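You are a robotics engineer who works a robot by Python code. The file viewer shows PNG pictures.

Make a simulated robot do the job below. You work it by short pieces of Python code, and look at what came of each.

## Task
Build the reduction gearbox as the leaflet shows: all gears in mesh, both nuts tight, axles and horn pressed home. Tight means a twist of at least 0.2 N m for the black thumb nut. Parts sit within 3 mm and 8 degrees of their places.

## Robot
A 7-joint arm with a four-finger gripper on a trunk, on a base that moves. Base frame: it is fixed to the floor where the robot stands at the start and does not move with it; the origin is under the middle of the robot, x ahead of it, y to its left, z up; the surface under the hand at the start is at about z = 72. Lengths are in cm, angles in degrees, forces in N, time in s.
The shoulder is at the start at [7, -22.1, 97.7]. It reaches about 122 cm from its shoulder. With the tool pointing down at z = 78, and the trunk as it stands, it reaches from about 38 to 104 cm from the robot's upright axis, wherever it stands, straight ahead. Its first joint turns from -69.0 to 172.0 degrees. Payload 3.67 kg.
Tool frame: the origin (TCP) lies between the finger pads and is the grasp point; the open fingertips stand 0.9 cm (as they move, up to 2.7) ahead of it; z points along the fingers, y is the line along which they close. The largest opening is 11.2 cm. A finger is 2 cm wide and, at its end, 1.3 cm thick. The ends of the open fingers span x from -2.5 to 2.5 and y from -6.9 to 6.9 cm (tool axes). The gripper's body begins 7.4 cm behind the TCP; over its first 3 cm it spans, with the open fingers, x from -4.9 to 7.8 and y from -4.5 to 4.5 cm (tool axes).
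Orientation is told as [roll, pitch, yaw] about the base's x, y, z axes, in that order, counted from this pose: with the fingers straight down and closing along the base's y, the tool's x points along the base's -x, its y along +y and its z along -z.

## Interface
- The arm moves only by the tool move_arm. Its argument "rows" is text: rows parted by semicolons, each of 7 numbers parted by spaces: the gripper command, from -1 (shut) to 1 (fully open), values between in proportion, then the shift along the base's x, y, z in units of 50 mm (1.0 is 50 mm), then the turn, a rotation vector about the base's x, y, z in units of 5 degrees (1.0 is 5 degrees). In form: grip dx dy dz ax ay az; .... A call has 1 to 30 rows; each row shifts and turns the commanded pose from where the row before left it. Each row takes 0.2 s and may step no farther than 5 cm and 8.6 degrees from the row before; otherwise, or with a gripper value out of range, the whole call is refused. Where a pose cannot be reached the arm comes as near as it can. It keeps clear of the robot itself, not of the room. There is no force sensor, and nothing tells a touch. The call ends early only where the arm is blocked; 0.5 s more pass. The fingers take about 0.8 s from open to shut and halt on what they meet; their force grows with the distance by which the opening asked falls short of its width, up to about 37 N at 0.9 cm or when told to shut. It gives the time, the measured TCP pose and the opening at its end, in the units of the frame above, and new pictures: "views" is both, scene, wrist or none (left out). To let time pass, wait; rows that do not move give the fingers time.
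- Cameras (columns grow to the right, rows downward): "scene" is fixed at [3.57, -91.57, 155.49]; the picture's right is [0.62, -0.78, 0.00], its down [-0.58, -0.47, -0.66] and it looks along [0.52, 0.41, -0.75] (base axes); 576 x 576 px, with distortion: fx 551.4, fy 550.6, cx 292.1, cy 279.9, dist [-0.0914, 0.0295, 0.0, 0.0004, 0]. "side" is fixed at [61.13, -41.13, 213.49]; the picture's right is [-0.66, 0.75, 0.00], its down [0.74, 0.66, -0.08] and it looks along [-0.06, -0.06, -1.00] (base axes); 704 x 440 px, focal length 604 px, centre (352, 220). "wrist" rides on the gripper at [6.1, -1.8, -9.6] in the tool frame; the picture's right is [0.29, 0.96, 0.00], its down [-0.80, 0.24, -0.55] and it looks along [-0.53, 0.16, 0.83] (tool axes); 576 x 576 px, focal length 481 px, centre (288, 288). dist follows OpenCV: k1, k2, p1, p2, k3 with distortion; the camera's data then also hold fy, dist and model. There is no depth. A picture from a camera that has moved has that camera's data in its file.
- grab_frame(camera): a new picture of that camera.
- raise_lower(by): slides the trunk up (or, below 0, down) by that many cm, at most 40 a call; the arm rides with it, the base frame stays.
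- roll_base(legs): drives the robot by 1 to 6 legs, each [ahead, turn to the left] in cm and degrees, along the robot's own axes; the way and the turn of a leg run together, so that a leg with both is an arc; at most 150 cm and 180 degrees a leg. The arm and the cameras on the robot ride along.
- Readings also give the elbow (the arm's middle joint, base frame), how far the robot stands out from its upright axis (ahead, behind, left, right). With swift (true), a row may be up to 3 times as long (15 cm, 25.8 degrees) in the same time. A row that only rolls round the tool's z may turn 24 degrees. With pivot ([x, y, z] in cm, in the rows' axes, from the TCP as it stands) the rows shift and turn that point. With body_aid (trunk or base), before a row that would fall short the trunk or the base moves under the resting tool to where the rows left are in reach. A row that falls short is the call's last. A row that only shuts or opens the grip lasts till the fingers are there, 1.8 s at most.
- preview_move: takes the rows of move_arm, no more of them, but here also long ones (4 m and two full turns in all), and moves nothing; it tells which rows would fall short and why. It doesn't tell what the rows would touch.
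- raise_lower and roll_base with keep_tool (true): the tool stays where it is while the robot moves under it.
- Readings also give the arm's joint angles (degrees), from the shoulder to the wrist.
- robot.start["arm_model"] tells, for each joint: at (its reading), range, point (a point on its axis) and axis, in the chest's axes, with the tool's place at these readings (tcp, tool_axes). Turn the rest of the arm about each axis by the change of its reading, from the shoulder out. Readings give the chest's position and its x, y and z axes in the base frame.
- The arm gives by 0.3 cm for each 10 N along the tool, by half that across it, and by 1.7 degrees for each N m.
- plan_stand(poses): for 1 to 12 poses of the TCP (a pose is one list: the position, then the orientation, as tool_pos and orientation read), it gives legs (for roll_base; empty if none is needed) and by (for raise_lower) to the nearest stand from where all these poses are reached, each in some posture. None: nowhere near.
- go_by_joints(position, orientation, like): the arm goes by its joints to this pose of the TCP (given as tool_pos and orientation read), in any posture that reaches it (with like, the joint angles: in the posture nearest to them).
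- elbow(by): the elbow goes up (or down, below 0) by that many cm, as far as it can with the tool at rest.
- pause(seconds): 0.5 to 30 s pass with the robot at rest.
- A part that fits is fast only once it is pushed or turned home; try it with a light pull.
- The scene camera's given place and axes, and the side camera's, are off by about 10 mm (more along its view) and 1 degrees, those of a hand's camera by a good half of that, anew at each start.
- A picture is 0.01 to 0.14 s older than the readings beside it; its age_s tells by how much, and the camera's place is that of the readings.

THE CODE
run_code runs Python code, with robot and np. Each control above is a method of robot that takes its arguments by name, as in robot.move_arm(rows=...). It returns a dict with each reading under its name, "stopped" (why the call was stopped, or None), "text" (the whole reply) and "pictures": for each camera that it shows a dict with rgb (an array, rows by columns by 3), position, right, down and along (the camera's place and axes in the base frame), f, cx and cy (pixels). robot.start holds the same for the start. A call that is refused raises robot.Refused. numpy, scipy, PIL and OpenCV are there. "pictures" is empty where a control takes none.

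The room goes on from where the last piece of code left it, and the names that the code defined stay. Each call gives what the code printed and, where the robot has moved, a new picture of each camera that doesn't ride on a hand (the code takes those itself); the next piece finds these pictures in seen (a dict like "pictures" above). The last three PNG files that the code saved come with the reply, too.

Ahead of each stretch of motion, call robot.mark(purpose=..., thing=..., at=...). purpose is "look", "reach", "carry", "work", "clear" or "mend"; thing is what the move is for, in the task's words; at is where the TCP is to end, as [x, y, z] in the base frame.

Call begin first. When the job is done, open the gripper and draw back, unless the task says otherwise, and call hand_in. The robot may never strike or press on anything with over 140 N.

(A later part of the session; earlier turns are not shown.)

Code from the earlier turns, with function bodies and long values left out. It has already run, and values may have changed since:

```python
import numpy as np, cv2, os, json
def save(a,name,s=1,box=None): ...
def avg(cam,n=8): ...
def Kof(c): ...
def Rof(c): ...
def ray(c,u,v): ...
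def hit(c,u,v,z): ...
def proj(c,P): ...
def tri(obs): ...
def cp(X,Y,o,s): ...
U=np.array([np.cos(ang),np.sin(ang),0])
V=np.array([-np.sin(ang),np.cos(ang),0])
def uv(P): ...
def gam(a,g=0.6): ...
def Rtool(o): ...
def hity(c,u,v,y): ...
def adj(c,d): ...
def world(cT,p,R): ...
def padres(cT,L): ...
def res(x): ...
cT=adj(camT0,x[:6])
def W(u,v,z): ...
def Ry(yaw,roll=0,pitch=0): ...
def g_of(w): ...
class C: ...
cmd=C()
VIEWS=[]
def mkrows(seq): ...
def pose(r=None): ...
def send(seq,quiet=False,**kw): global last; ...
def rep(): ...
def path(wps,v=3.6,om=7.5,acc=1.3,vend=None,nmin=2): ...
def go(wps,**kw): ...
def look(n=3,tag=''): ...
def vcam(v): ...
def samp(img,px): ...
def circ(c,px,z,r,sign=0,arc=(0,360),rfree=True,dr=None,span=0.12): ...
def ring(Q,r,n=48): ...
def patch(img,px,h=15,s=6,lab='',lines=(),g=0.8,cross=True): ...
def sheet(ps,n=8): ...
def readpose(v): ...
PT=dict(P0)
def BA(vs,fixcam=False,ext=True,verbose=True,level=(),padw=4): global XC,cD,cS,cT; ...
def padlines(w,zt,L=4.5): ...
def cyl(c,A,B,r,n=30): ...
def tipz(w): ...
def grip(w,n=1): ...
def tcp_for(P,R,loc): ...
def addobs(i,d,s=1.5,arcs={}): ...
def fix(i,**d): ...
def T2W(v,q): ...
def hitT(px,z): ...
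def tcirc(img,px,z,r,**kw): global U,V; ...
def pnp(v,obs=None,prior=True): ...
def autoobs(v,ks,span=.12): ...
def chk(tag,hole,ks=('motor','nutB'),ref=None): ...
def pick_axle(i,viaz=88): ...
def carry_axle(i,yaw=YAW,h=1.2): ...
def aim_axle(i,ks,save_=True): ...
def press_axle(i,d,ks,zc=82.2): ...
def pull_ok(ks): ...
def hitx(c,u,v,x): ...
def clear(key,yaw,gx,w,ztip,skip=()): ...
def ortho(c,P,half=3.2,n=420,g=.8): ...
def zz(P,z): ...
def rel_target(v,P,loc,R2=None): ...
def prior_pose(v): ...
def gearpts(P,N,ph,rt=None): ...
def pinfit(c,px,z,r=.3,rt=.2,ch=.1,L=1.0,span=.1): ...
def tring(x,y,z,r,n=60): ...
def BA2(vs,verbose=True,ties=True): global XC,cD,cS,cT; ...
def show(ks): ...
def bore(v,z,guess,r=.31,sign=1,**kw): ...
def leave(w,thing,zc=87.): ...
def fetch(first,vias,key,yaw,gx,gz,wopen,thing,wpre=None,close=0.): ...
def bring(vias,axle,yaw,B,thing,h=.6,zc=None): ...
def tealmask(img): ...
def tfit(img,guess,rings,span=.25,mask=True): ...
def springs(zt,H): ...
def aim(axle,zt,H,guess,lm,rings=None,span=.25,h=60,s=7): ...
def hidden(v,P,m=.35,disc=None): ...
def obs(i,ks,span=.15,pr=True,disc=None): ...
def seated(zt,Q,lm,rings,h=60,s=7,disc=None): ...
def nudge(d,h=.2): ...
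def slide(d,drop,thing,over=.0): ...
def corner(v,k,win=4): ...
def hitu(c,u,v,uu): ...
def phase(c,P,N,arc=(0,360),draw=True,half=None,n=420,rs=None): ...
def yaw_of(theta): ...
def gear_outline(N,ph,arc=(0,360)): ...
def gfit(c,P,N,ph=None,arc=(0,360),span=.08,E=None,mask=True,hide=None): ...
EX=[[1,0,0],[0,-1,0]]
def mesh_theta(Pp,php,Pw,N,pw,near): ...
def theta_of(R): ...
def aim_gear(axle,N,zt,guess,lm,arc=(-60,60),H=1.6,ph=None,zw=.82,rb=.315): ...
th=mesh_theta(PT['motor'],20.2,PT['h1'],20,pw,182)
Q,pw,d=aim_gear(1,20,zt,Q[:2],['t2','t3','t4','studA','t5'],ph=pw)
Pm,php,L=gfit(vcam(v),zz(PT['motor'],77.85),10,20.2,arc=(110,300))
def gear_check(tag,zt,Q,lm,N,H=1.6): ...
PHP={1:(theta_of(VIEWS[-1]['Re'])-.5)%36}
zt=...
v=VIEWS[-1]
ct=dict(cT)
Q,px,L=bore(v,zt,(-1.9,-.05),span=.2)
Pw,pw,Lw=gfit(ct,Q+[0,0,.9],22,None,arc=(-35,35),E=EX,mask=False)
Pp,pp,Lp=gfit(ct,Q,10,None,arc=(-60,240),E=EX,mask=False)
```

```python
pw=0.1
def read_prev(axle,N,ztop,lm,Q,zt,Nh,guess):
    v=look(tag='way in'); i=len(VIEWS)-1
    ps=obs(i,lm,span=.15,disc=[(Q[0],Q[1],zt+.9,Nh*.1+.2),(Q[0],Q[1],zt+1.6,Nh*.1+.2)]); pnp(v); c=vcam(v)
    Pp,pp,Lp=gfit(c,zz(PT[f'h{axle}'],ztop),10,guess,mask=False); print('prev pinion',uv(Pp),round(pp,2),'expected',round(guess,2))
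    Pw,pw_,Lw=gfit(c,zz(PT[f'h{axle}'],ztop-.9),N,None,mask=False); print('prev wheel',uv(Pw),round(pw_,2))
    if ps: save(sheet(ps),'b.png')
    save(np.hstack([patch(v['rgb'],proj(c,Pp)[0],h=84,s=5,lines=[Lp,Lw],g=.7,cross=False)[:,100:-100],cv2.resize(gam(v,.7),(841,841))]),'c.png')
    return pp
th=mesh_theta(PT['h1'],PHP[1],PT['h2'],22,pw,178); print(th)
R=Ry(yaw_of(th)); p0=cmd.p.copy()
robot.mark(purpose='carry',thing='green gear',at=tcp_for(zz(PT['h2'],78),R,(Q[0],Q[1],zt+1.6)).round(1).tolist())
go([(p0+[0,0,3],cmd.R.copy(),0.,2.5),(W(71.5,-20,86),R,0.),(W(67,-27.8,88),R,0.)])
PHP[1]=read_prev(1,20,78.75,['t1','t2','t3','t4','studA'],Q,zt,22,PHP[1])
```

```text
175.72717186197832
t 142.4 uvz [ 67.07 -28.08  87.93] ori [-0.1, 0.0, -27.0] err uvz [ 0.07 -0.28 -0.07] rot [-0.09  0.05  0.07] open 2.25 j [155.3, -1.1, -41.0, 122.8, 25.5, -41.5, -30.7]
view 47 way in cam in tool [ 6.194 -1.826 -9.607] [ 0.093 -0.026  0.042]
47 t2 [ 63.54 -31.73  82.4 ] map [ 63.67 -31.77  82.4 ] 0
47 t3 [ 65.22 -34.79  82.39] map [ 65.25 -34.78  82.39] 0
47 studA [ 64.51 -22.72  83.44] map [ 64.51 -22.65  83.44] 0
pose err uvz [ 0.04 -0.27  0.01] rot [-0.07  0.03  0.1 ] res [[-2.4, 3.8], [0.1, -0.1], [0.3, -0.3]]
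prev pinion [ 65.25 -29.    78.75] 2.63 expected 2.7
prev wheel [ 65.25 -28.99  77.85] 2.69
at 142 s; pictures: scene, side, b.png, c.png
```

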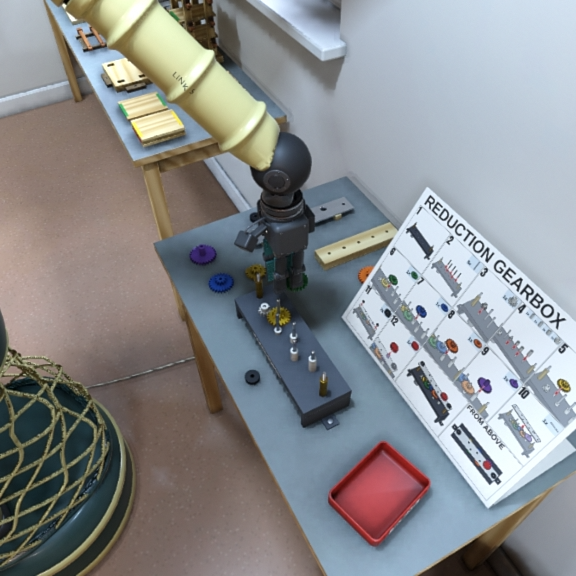

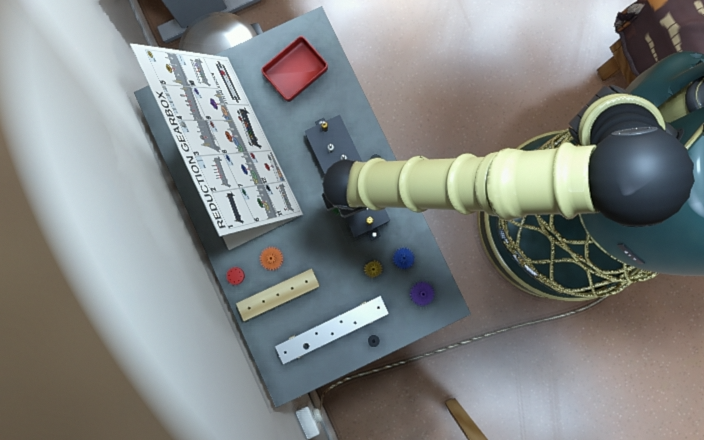

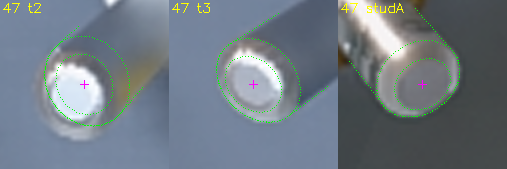

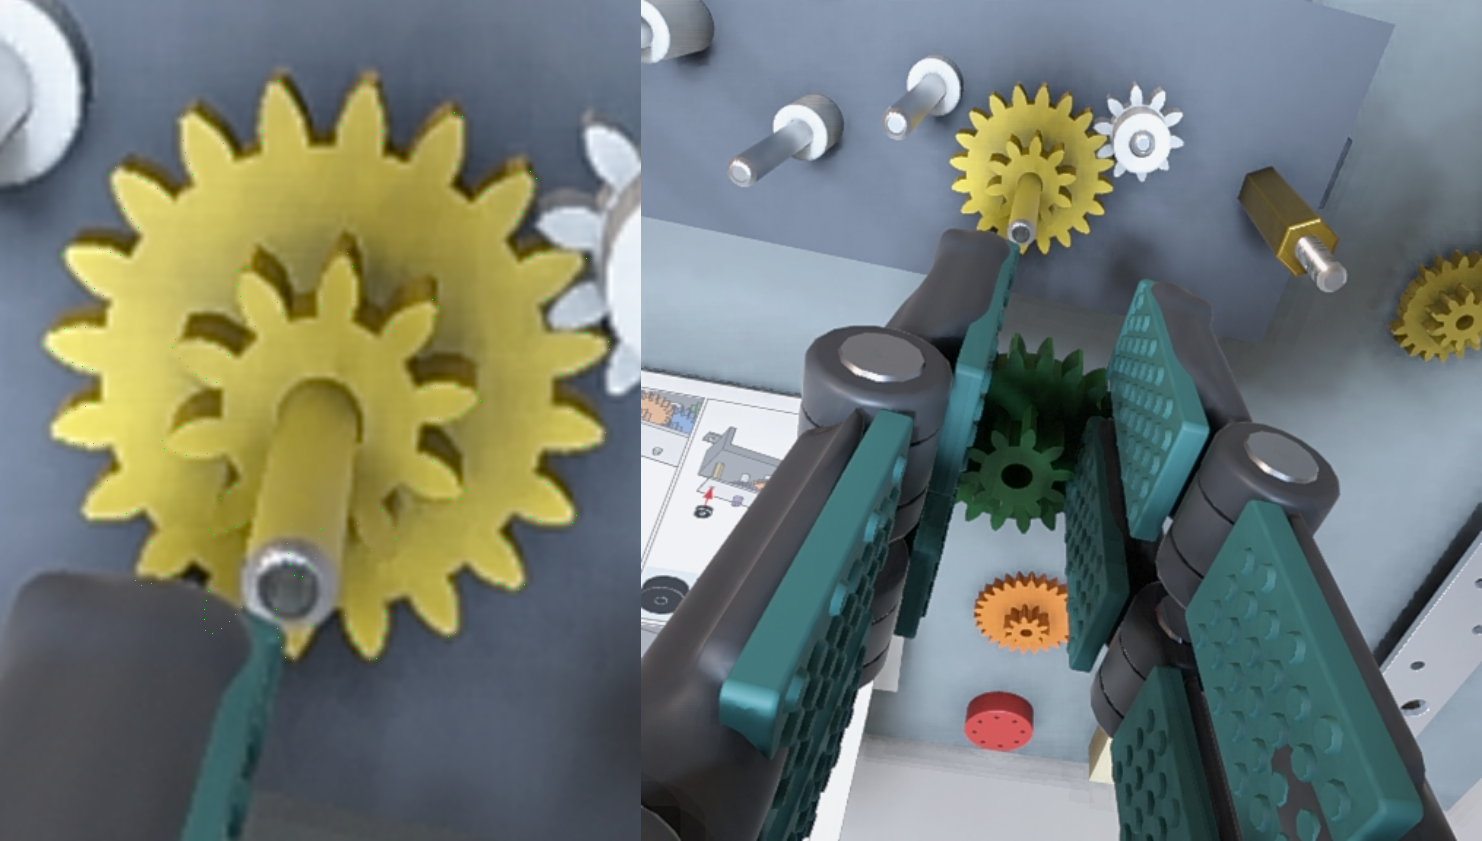

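```python
VIEWS[-1]['obs'].pop('t2')
th=mesh_theta(PT['h1'],PHP[1],PT['h2'],22,pw,178); R=Ry(yaw_of(th))
OFF=W(-.02,-.14,-.02)
tg=tcp_for(PT['t2'],R,(Q[0],Q[1],zt+1.6))+[0,0,.45]
go([(tg+[0,0,1.1],R,0.,2.),(tg,R,0.,.8)])
Q,pw2,d=aim_gear(2,22,zt,Q[:2],['t1','t3','t4','t5','studA','nutB'],arc=(-55,5),ph=pw,zw=.9)
```

```text
t 143.9 uvz [ 61.84 -31.5   86.49] ori [-0.1, 0.0, -27.0] err uvz [-0.01 -0.04 -0.04] rot [-0.09  0.05  0.04] open 2.25 j [158.2, 1.2, -44.3, 128.8, 24.1, -36.8, -35.1]
view 48 hover t2 cam in tool [ 6.149 -1.826 -9.617] [ 0.204 -0.063  0.041]
48 t4 [ 63.67 -38.03  82.4 ] map [ 63.62 -38.01  82.4 ] 0
48 studA [ 64.61 -22.63  83.44] map [ 64.51 -22.65  83.44] 0
pose err uvz [-0.06 -0.06 -0.05] rot [-0.15  0.05  0.02] res [[-0.0, 0.1], [0.0, -0.2]]
held part centre in tool [-1.858 -0.036  2.053] r 0.315
wheel [-1.862 -0.106  2.953] 15.11
d [ 0.04 -0.07 -0.42]
at 144 s; pictures: scene, side, b.png, a.png
```

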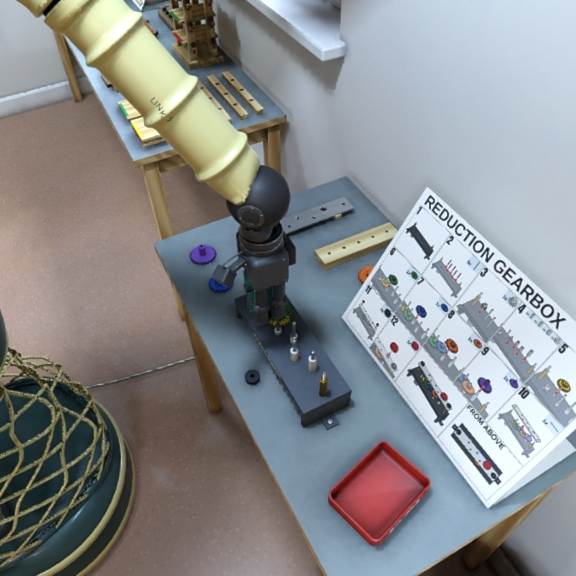

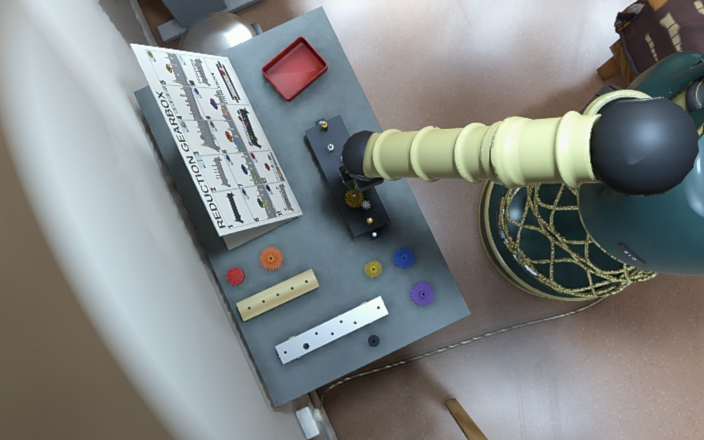

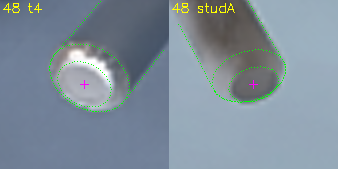

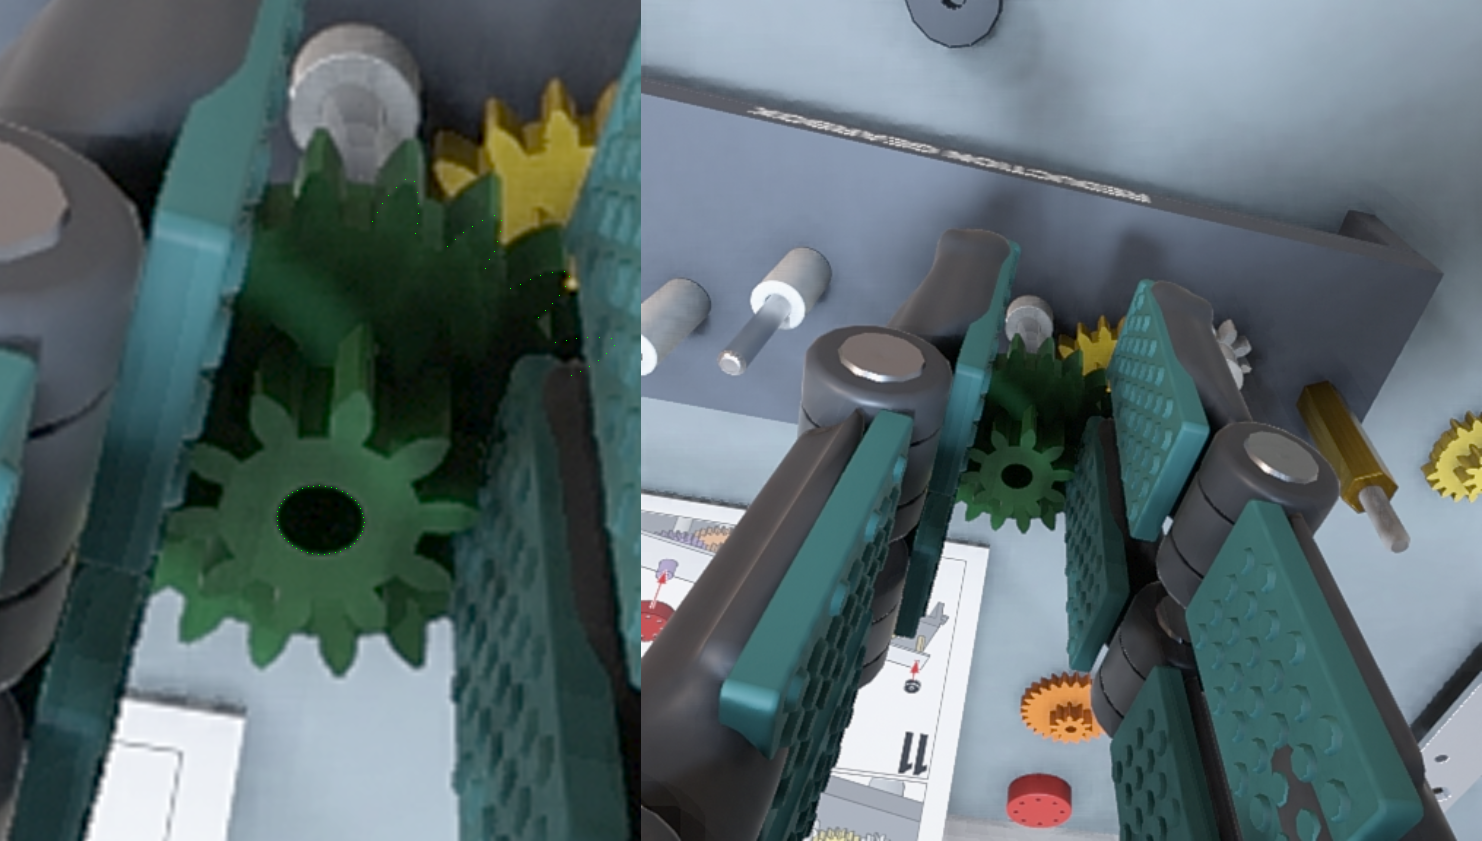

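```python
slide(d*[.8,.8,1],82.4-78.05,'green gear')
def gear_check(tag,zt,Q,lm,N,H=1.6):
    v=look(tag=tag); i=len(VIEWS)-1; ps=obs(i,lm,span=.15,disc=[(Q[0],Q[1],zt+.9,N*.1+.2)])
    if v['obs']: pnp(v,prior=False); save(sheet(ps),'b.png')
    ct=dict(cT); ct['rgb']=v['rgb']; Pp,pp,Lp=gfit(ct,Q,10,None,E=EX,span=.05,mask=False); print('pinion in tool',Pp.round(3),round(pp,2),'gear bottom z',T2W(v,Q+[0,0,H])[2].round(2))
    save(gam(v,.6),'a.png',2); return (theta_of(v['Re'])+pp)%36
PHP[2]=gear_check('green in mesh',zt,Q,['t1','t3','t4','nutB'],22); print(PHP)
```

```text
t 146.0 uvz [ 61.83 -31.55  81.73] ori [-0.3, -0.1, -27.1] err uvz [-0.05 -0.03 -0.03] rot [-0.31  0.05 -0.06] open 2.25 j [155.4, 5.2, -42.1, 129.9, 25.1, -30.5, -35.7]
view 49 green in mesh cam in tool [ 6.071 -1.852 -9.661] [-0.131  0.036 -0.024]
pinion in tool [-1.891 -0.036  2.053] 0.04 gear bottom z 78.11
{1: np.float64(2.6267800971132385), 2: np.float64(31.804076862193256)}
at 146 s; pictures: scene, side, a.png
```

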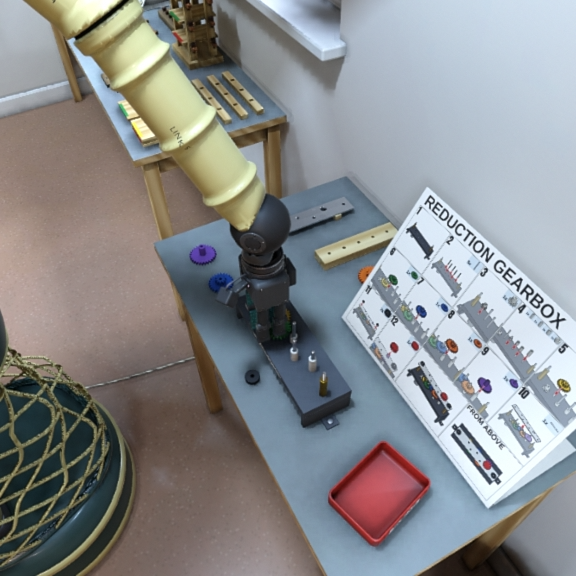

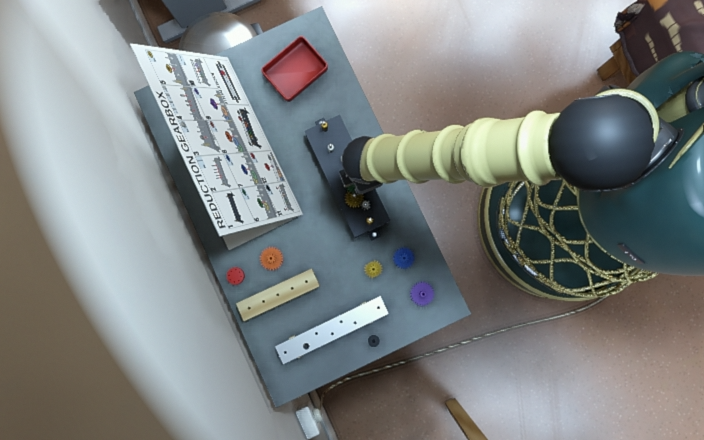

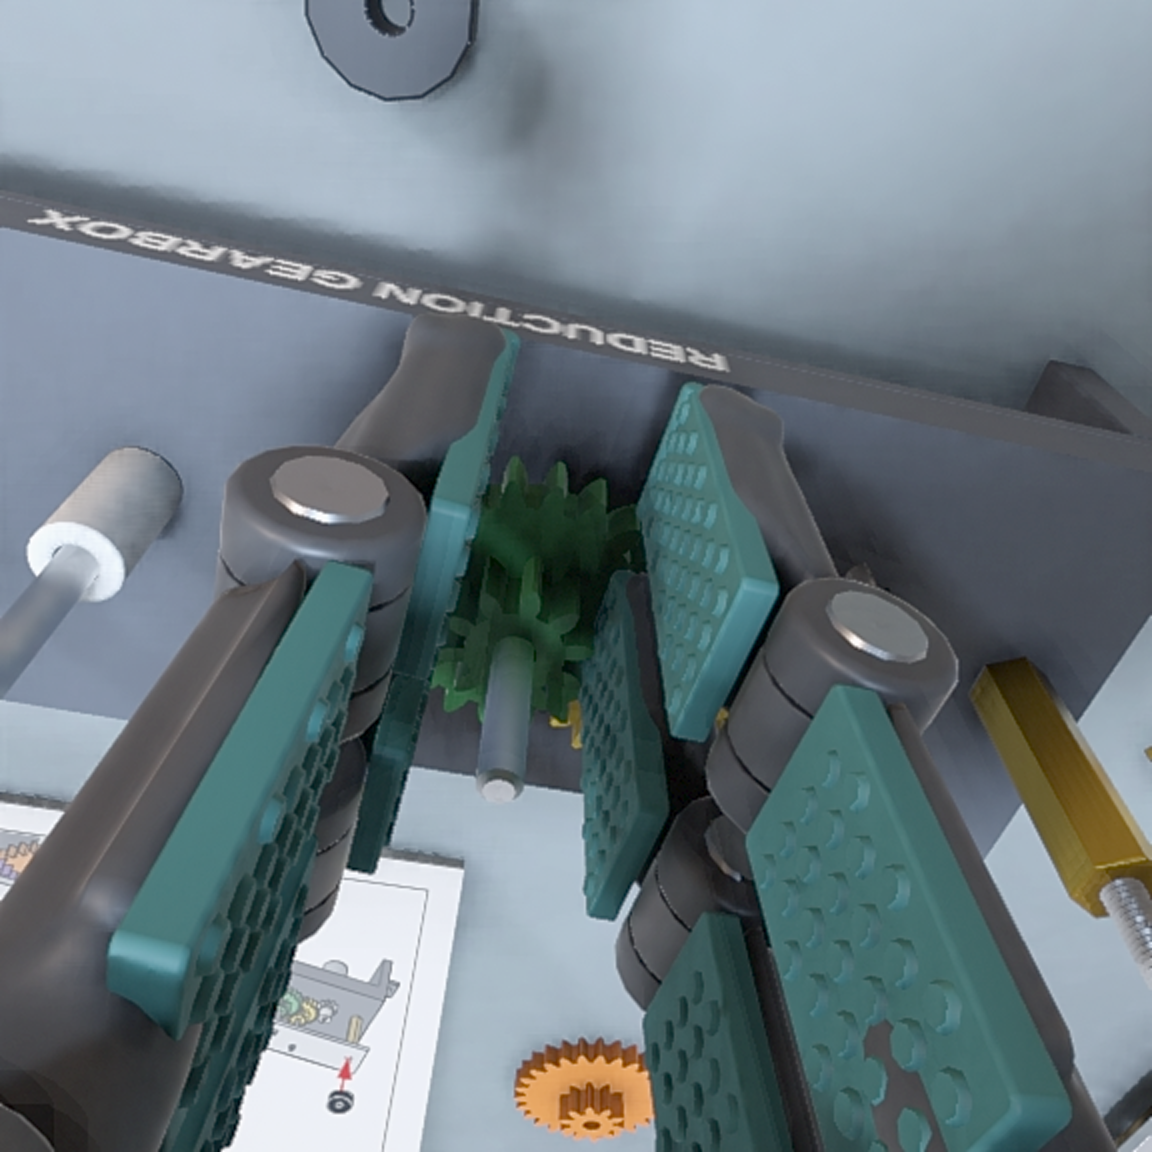

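```python
for i in(24,27):
    c=vcam(VIEWS[i]); a=gfit(c,PT['blue'],10,25.9,mask=False); b=gfit(c,PT['blue']-[0,0,.9],24,6.5,mask=False); print(i,uv(a[0]),a[1],uv(b[0]),b[1])
for thp in(a[1]+144,a[1]+180): print(thp,mesh_theta(PT['h2'],PHP[2],PT['h3'],24,(b[1]-thp)%15,180))
thp=a[1]+144
OFF=W(-.03,-.05,-.03)
zt=fetch(leave(2.8,'green gear',86.8),[(W(61.5,-21,87),Ry(yaw_of(172)),3.2),(W(62.4,-13,83.5),Ry(yaw_of(thp)),3.4)],'blue',yaw_of(thp),1.85,2.0,3.4,'blue gear',wpre=2.5)
def inhand(N,gx,arc):
    v=VIEWS[-1]; ct=dict(cT); ct['rgb']=v['rgb']
    Q,px,L=bore(v,zt,(gx,-.05),span=.2)
    Pw,pw,Lw=gfit(ct,Q+[0,0,.9],N,None,arc=arc,E=EX,mask=False,span=.04); print('wheel',Pw.round(3),pw)
    pw=pw-np.degrees((Pw[1]-Q[1])/(N*.1)); 
    Pp,pp,Lp=gfit(ct,Q,10,None,E=EX,mask=False,span=.04); print('pinion',Pp.round(3),pp,'wheel phase about the bore',pw)
    save(patch(v['rgb'],np.array(px)-[0,25],h=110,s=4,lines=[L,Lw,Lp],g=.6,cross=False),'a.png'); return Q,pw
Q,pw=inhand(24,1.85,(-55,55))
```

```text
24 [ 60.71 -11.85  73.52] 24.482951644227093 [ 60.72 -11.86  72.62] 7.25933913113746
27 [ 60.69 -11.86  73.52] 25.488764152575808 [ 60.69 -11.87  72.62] 7.28790432470259
169.4887641525758 173.34761921315487
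205.4887641525758 179.34761921315487
t 150.6 uvz [ 62.5  -12.26  75.62] ori [0.0, 0.2, -33.4] err uvz [-0.05 -0.11  0.07] rot [ 0.11  0.17 -0.09] open 2.24 j [147.4, -7.0, -22.8, 131.4, 42.9, -26.6, -22.6]
view 50 blue gripped cam in tool [ 5.964 -1.706 -9.629] [0.152 0.033 0.077]
top of part at tool z 2.058
held part centre in tool [ 1.88  -0.036  2.058] r 0.313
wheel [ 1.881 -0.039  2.958] 2.721850522584106
pinion [ 1.885 -0.035  2.058] 35.882650512061375 wheel phase about the bore 2.784175191599365
at 151 s; pictures: scene, side, a.png
```

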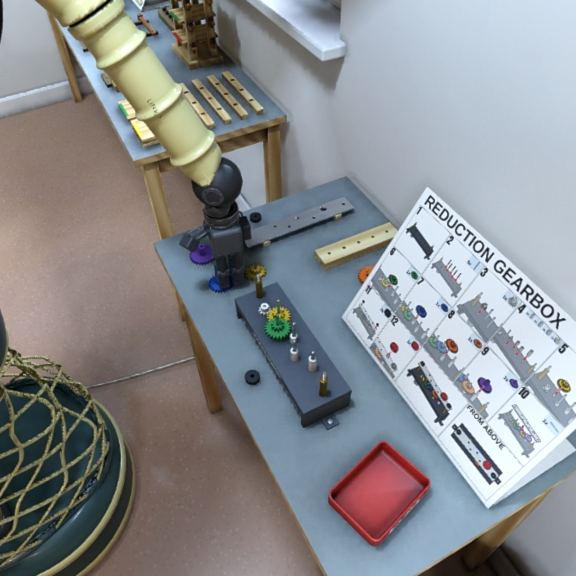

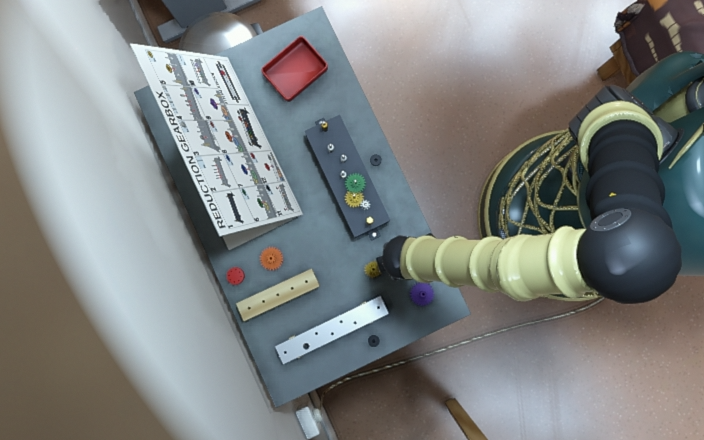

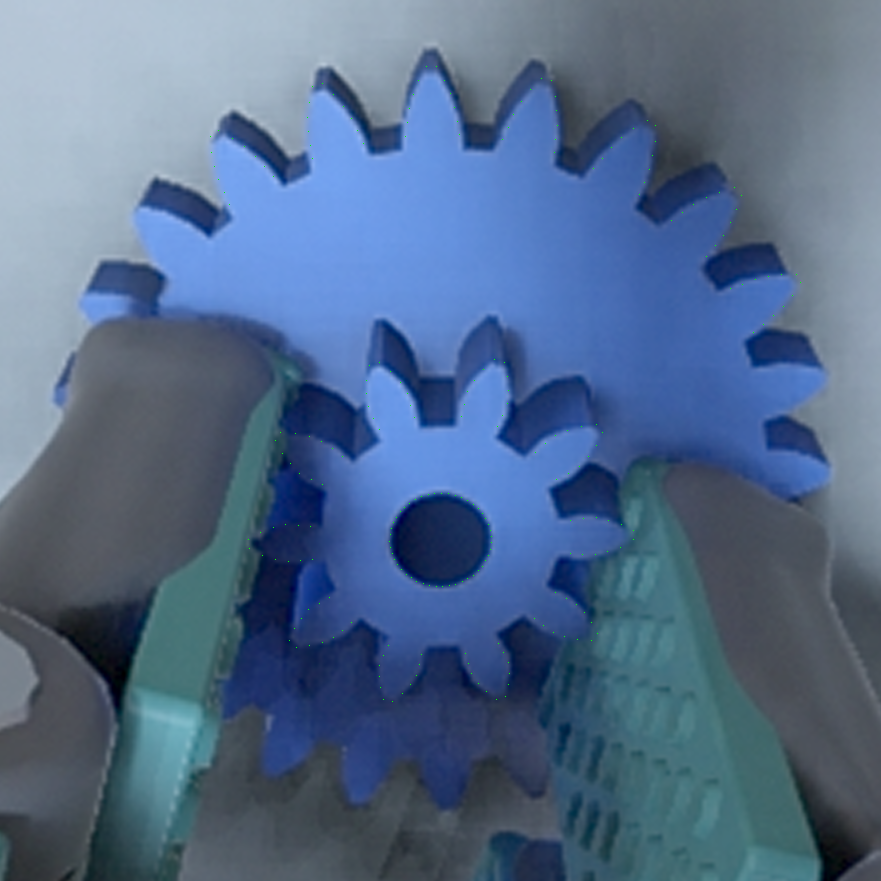

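```python
th=mesh_theta(PT['h2'],PHP[2],PT['h3'],24,pw,178); print(th); R=Ry(yaw_of(th))
OFF=W(-.05,-.1,0)
bring([(W(63,-14.5,86),R,0.),(W(65,-22,88.6),R,0.),(W(66.7,-31,88.6),R,0.)],3,yaw_of(th),(Q[0],Q[1],zt+1.6),'blue gear',h=.45)
Q,pw2,d=aim_gear(3,24,zt,Q[:2],['t1','t2','t4','t5','studA','studB'],ph=pw,zw=.9)
v=VIEWS[-1]; c=vcam(v); Pp,pp,Lp=gfit(c,zz(PT['h2'],79.6),10,PHP[2],mask=False,arc=(20,220)); print(uv(Pp),pp,PHP[2])
save(patch(v['rgb'],proj(c,Pp)[0],h=70,s=5,lines=[Lp],cross=False),'c.png')
```

```text
173.3625841936823
t 153.8 uvz [ 67.23 -34.96  86.35] ori [0.1, 0.1, -29.7] err uvz [ 0.06 -0.1  -0.15] rot [ 0.14  0.04 -0.26] open 2.24 j [154.4, 4.9, -45.8, 120.7, 23.4, -40.2, -32.8]
view 51 hover t3 cam in tool [ 6.097 -1.817 -9.703] [0.083 0.002 0.038]
51 t1 [ 65.4  -29.03  82.4 ] map [ 65.28 -29.    82.4 ] 0
51 t2 [ 63.77 -31.83  82.4 ] map [ 63.67 -31.77  82.4 ] 0
51 t4 [ 63.65 -38.    82.4 ] map [ 63.62 -38.01  82.4 ] 0
51 t5 [ 65.32 -41.4   82.4 ] map [ 65.2  -41.36  82.4 ] 0
pose err uvz [-0.03 -0.09 -0.09] rot [ 0.07  0.05 -0.12] res [[-0.1, -1.1], [0.5, 0.2], [-2.3, 3.1], [0.1, -0.4]]
held part centre in tool [ 1.878 -0.038  2.058] r 0.313
wheel [ 1.884 -0.07   2.958] 2.19
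d [-0.01 -0.01 -0.36]
[ 63.65 -31.83  79.6 ] 31.84816674207629 31.804076862193256
at 154 s; pictures: scene, side, b.png, a.png, c.png
```

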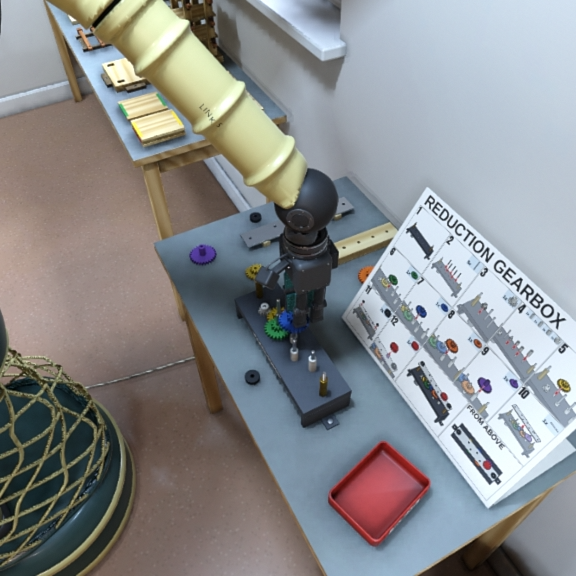

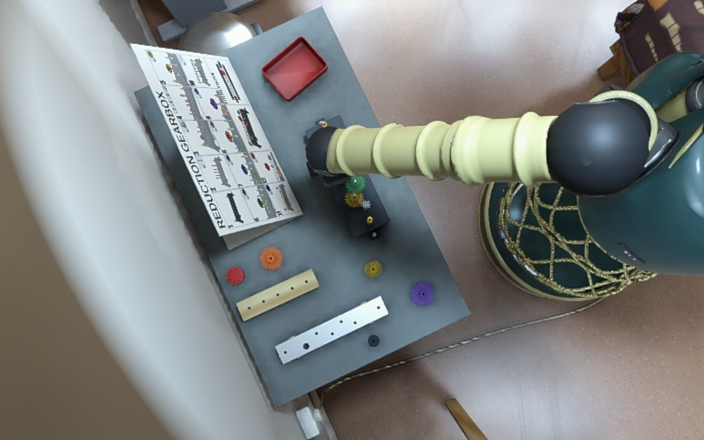

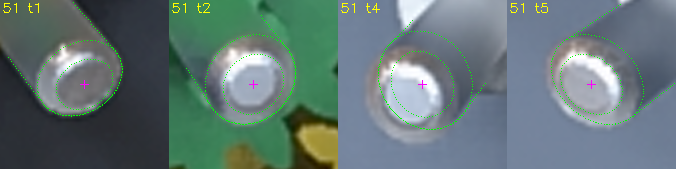

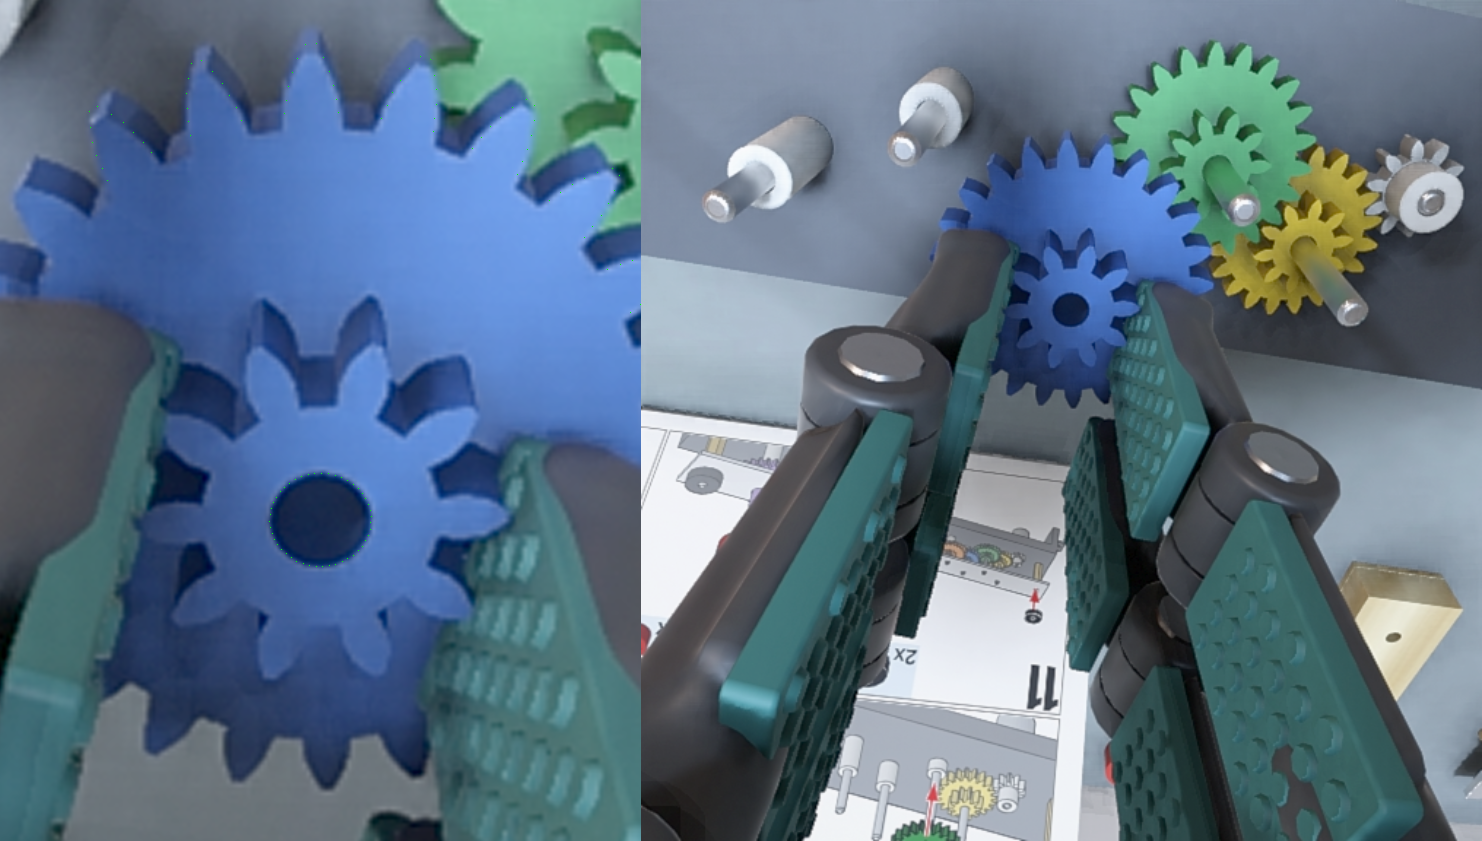

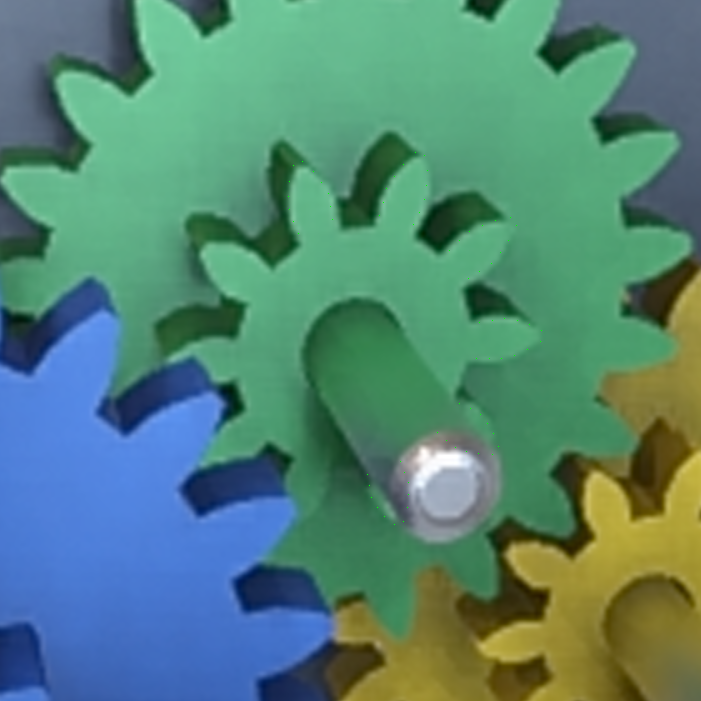

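```python
v['obs'].pop('t4'); pnp(v); d=PT['t3']-T2W(v,Q+[0,0,1.6]); print(uv(d))
slide(d*[.8,.8,1],82.4-78.8,'blue gear')
PHP[3]=gear_check('blue in mesh',zt,Q,['t1','t2','t4'],24); print(PHP)
for i in(1,2):
    c=vcam(VIEWS[i]); a=gfit(c,PT['orange'],10,17.3,mask=False); b=gfit(c,PT['orange']-[0,0,.9],26,6.0,mask=False); print(i,uv(a[0]),a[1],uv(b[0]),b[1])
```

```text
pose err uvz [-0.04 -0.09 -0.1 ] rot [ 0.05  0.05 -0.16] res [[-0.2, -1.0], [0.3, 0.3], [-0.1, -0.0]]
[-0.01 -0.02 -0.35]
t 155.5 uvz [ 67.12 -34.88  82.45] ori [0.0, 0.2, -29.7] err uvz [-0.04 -0.01 -0.1 ] rot [ 0.1   0.17 -0.26] open 2.24 j [152.0, 7.4, -44.4, 121.5, 25.0, -35.8, -34.1]
view 52 blue in mesh cam in tool [ 6.033 -1.833 -9.499] [-0.011  0.018 -0.008]
52 t1 [ 65.29 -28.99  82.4 ] map [ 65.28 -29.    82.4 ] 0
52 t2 [ 63.67 -31.75  82.4 ] map [ 63.67 -31.77  82.4 ] 0
52 t4 [ 63.66 -37.95  82.4 ] map [ 63.62 -38.01  82.4 ] 0
pose err uvz [-0.05 -0.1  -0.1 ] rot [ 0.09  0.2  -0.2 ] res [[0.1, -0.7], [0.0, 0.5], [-0.1, -0.0]]
pinion in tool [ 1.877 -0.039  2.058] 35.63 gear bottom z 78.8
{1: np.float64(2.6267800971132385), 2: np.float64(31.804076862193256), 3: np.float64(28.78990160857626)}
1 [ 88.52 -25.07  73.52] 16.65945675738736 [ 88.53 -25.08  72.62] 5.931882732792766
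2 [ 88.52 -25.08  73.52] 16.842215882950324 [ 88.53 -25.08  72.62] 5.890421755563095
at 156 s; pictures: scene, side, b.png, a.png
```

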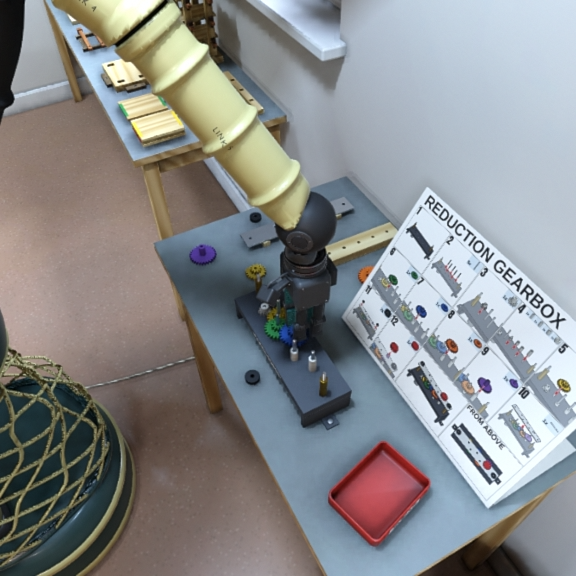

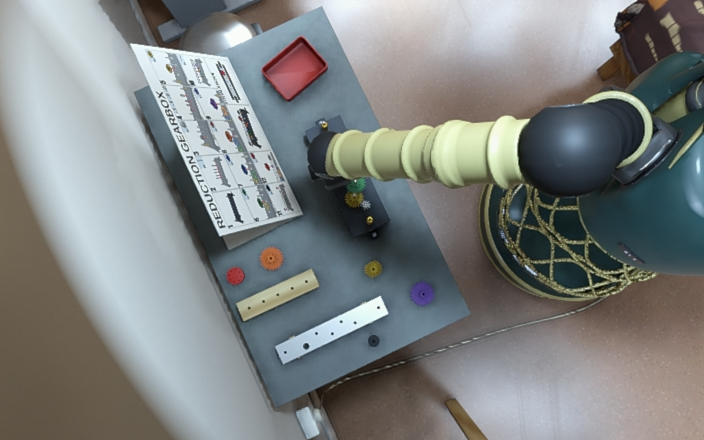

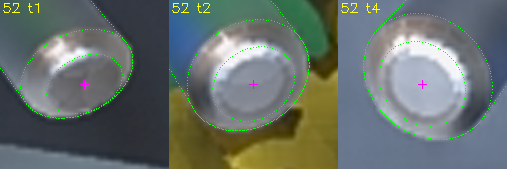

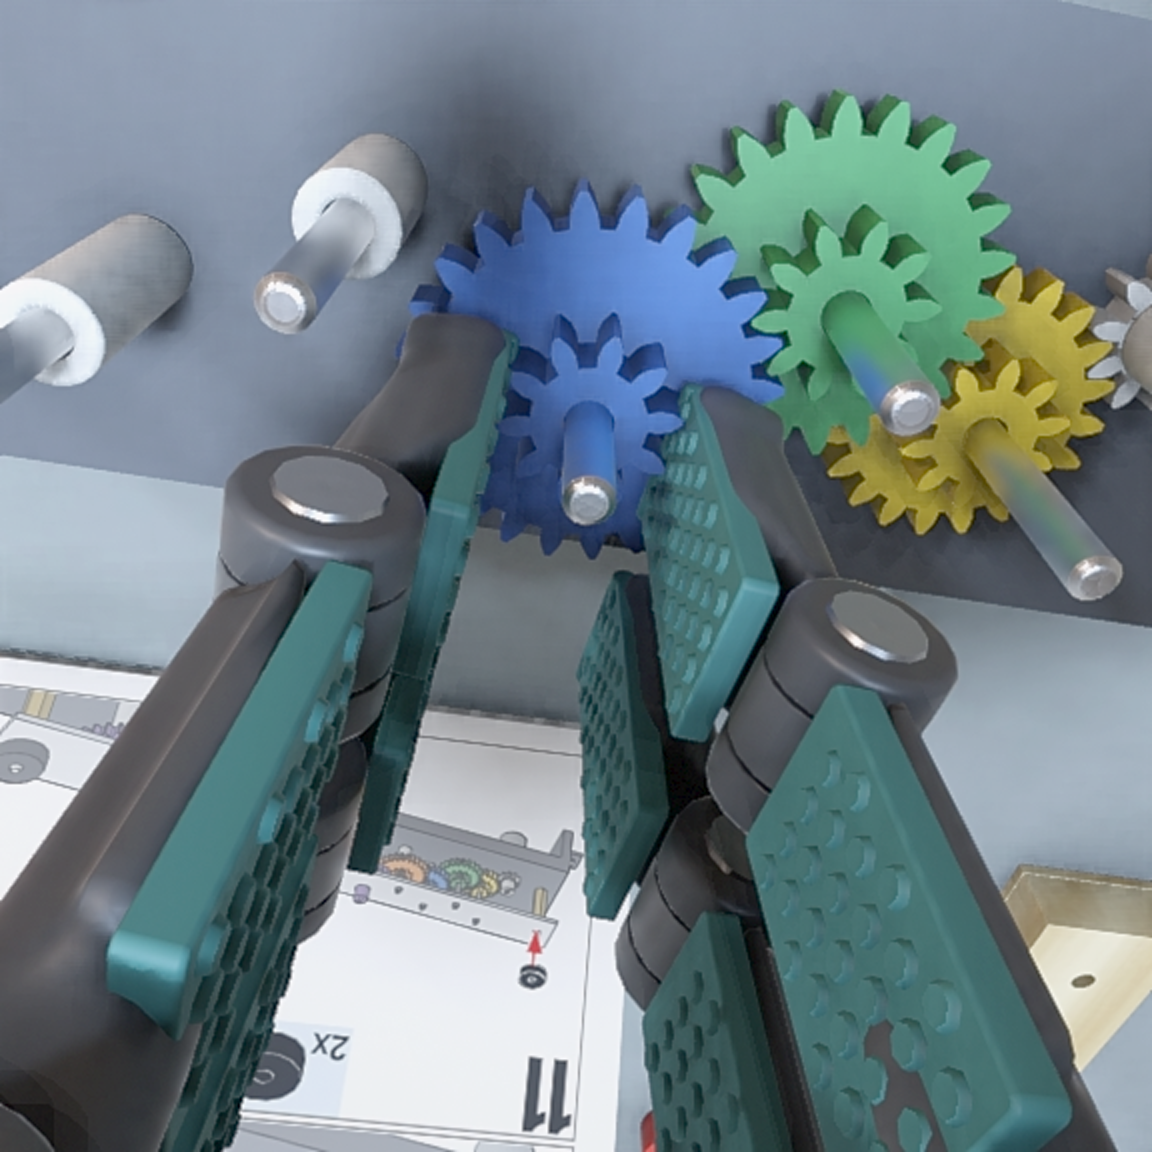

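```python
from matplotlib.path import Path as MP
```

```text
Traceback (most recent call last):
  File "code66", line 2, in <module>
    from matplotlib.path import Path as MP
ModuleNotFoundError: No module named 'matplotlib'
at 156 s; pictures: none, as the robot has not moved
```

```python
def boxpts(x,y,z,n=6): return np.array([(a,b,c) for a in np.linspace(*x,n) for b in np.linspace(*y,n) for c in np.linspace(*z,n)])
def handpts(w):
    sph=np.random.RandomState(0).randn(150,3); sph=sph/np.linalg.norm(sph,axis=1)[:,None]*4.4+[0,0,-22.2]
    return np.vstack([boxpts((-4.9,4.9),(-4.5,4.5),(-16,-7.4)),boxpts((4.9,7.8),(-3.6,.2),(-12,-7.4),3),boxpts((-2.5,2.5),(-w/2-2.2,w/2+2.2),(-7.4,-1.3),4),boxpts((-2.5,2.5),(-w/2-1.4,w/2+1.4),(-1.3,2.7),4),sph])
def leaf_dist(X):
    u,v,z=X@U,X@V,X[:,2]; T=np.array([(77.7,72),(93,98.7),(97,72)]); P=np.c_[u,z]; ds=[]; ins=np.ones(len(P),bool)
    for a,b in zip(T,np.roll(T,-1,0)):
        e=b-a; t=np.clip((P-a)@e/(e@e),0,1); ds.append(np.linalg.norm(P-a-t[:,None]*e,axis=1)); ins&=(e[0]*(P[:,1]-a[1])-e[1]*(P[:,0]-a[0]))<=0
    d2=np.where(ins,0,np.min(ds,0)); return np.hypot(d2,np.maximum(v+30.8,0))
def safe(seq):
    dl=[];dw=[]
    for p,R_,w in seq:
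        X=p+handpts(w)@R_.T; dl.append(leaf_dist(X).min()); dw.append(104-(X@U).max())
    print('clearance: leaflet %.1f, wall %.1f'%(min(dl),min(dw))); return min(dl)
thp=88.8; Rp=Ry(yaw_of(thp))
print(mesh_theta(PT['h3'],PHP[3],PT['h4'],26,(5.9-thp)%(360/26),180))
OFF=W(-.03,-.05,-.03)
tg=tcp_for(PT['orange'],Rp,(-1.9,0,2.0))
vias=[(W(74,-27,87),Ry(yaw_of(140)),3.2),(W(84,-23,84),Ry(yaw_of(96)),3.4)]
seq=path([(zz(cmd.p,86.8),cmd.R,2.8,2.2)]+vias+[(tg+[0,0,3.5],Rp,3.4),(tg,Rp,3.2,1.3)]); safe(seq); print(robot.preview_move(rows=mkrows(seq))['text'])
```

```text
180.03883387251625
clearance: leaflet 2.7, wall 10.8
every row is in reach
at 156 s; pictures: scene, side
```

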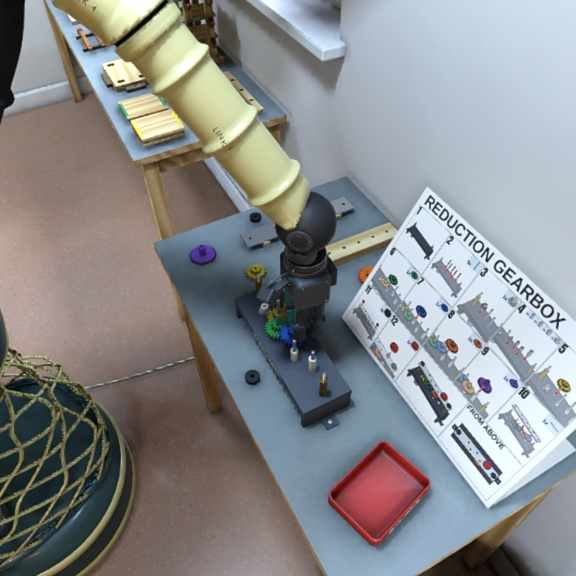

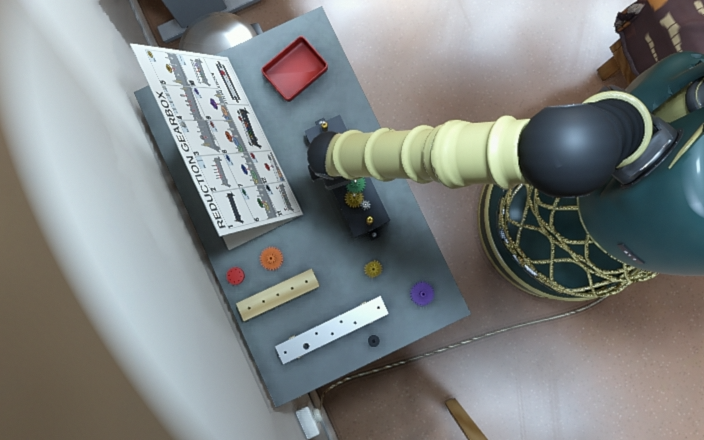

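```python
zt=fetch(leave(2.8,'blue gear',86.8),vias,'orange',yaw_of(thp),-1.9,2.0,3.4,'orange gear',wpre=2.5)
Q,pw=inhand(26,-1.9,(-45,8))
```

```text
t 161.5 uvz [ 88.64 -23.16  75.49] ori [0.1, 0.2, -113.8] err uvz [ 0.04 -0.02 -0.06] rot [ 0.14 -0.17  0.2 ] open 2.23 j [121.2, -5.9, -49.1, 93.9, 55.1, -56.4, 48.4]
view 53 orange gripped cam in tool [ 6.137 -1.931 -9.732] [ 0.175 -0.006  0.117]
top of part at tool z 2.02
held part centre in tool [-1.939 -0.03   2.02 ] r 0.313
wheel [-1.918 -0.049  2.92 ] 0.029369714015699867
pinion [-1.928 -0.031  2.02 ] 0.3617258787474004 wheel phase about the bore 0.4491695969100801
at 162 s; pictures: scene, side, a.png
```

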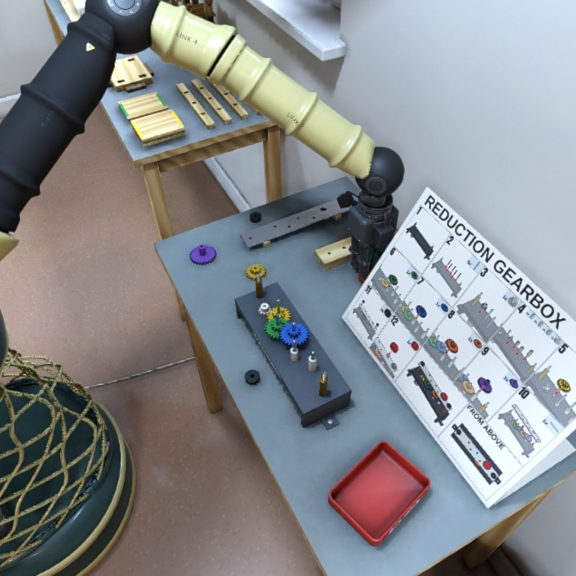

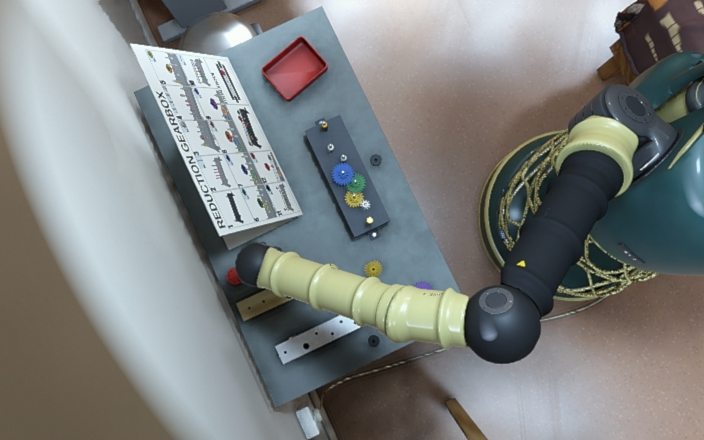

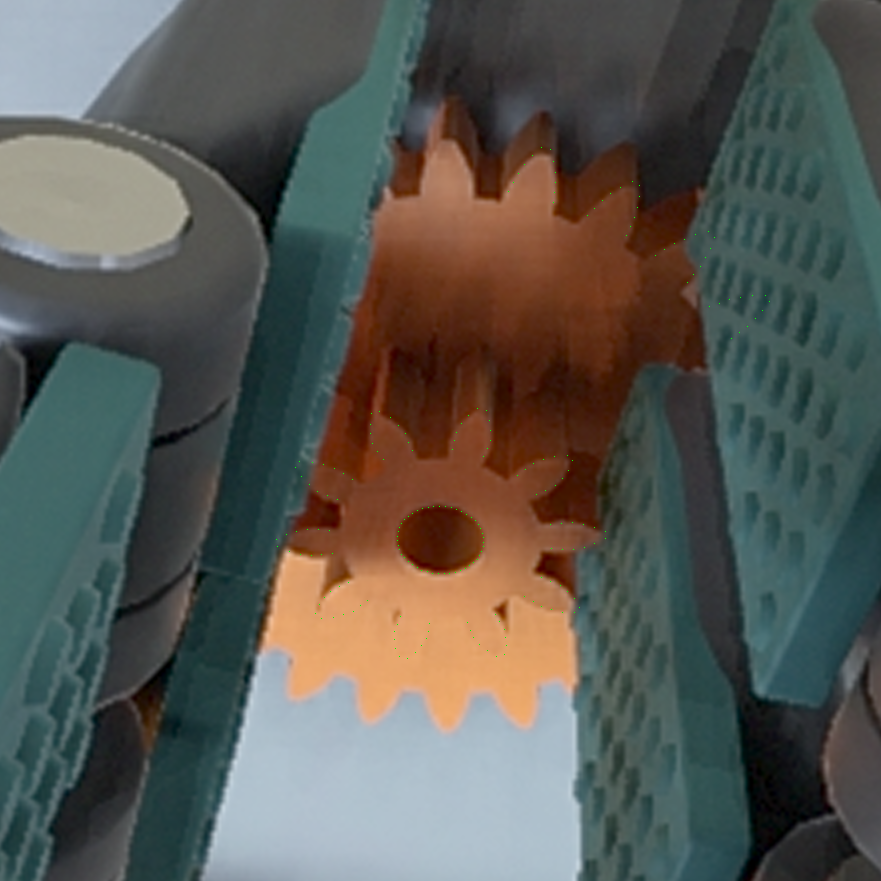

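```python
pw=.4
th=mesh_theta(PT['h3'],PHP[3],PT['h4'],26,pw,180); print(th); R=Ry(yaw_of(th))
OFF=W(-.03,-.08,-.02)
vias=[(W(84,-22.8,84),Ry(yaw_of(96)),0.),(W(73,-26,88),Ry(yaw_of(140)),0.),(W(63.5,-35,88.3),Ry(yaw_of(th-2)),0.)]
tg=tcp_for(PT['t4'],R,(Q[0],Q[1],zt+1.6))+[0,0,.45]
if safe(path([(cmd.p+[0,0,3],cmd.R,0.,2.5)]+vias+[(tg+[0,0,1.6],R,0.),(tg,R,0.,.9)]))>2:
    bring(vias,4,yaw_of(th),(Q[0],Q[1],zt+1.6),'orange gear',h=.45)
    Q,pw2,d=aim_gear(4,26,zt,Q[:2],['t1','t2','t5','studA','studB','nutB'],arc=(-45,8),ph=pw,zw=.9)
    v=VIEWS[-1]; ps=[corner(v,k) for k in('bc3','bc4') if (np.abs(proj(vcam(v),PT[k])[0]-288)<278).all()]; save(sheet(ps),'c.png'); pnp(v)
    d=PT['t4']-T2W(v,Q+[0,0,1.6]); print(uv(d))
```

```text
179.81575694943933
clearance: leaflet 2.7, wall 10.8
t 165.8 uvz [ 61.66 -38.04  86.55] ori [-0.1, 0.0, -22.8] err uvz [-0.06 -0.14  0.06] rot [-0.09  0.04  0.18] open 2.23 j [159.2, 6.4, -49.4, 126.1, 19.2, -37.0, -41.4]
view 54 hover t4 cam in tool [ 5.969 -1.636 -9.487] [0.093 0.179 0.149]
54 nutB [ 56.68 -35.38  73.21] map [ 56.57 -35.42  73.21] 1.31
pose err uvz [-0.07 -0.11 -0.01] rot [-0.04  0.11  0.04] res [[-0.0, -0.1]]
held part centre in tool [-1.947 -0.03   2.02 ] r 0.315
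wheel [-1.871 -0.118  2.92 ] 12.11
d [ 0.04  0.03 -0.46]
pose err uvz [-0.07 -0.11  0.03] rot [-0.05  0.13  0.12] res [[-0.0, -0.0], [2.3, 0.2], [-0.4, -0.1]]
[ 0.04  0.03 -0.5 ]
at 166 s; pictures: scene, side, b.png, a.png, c.png
```

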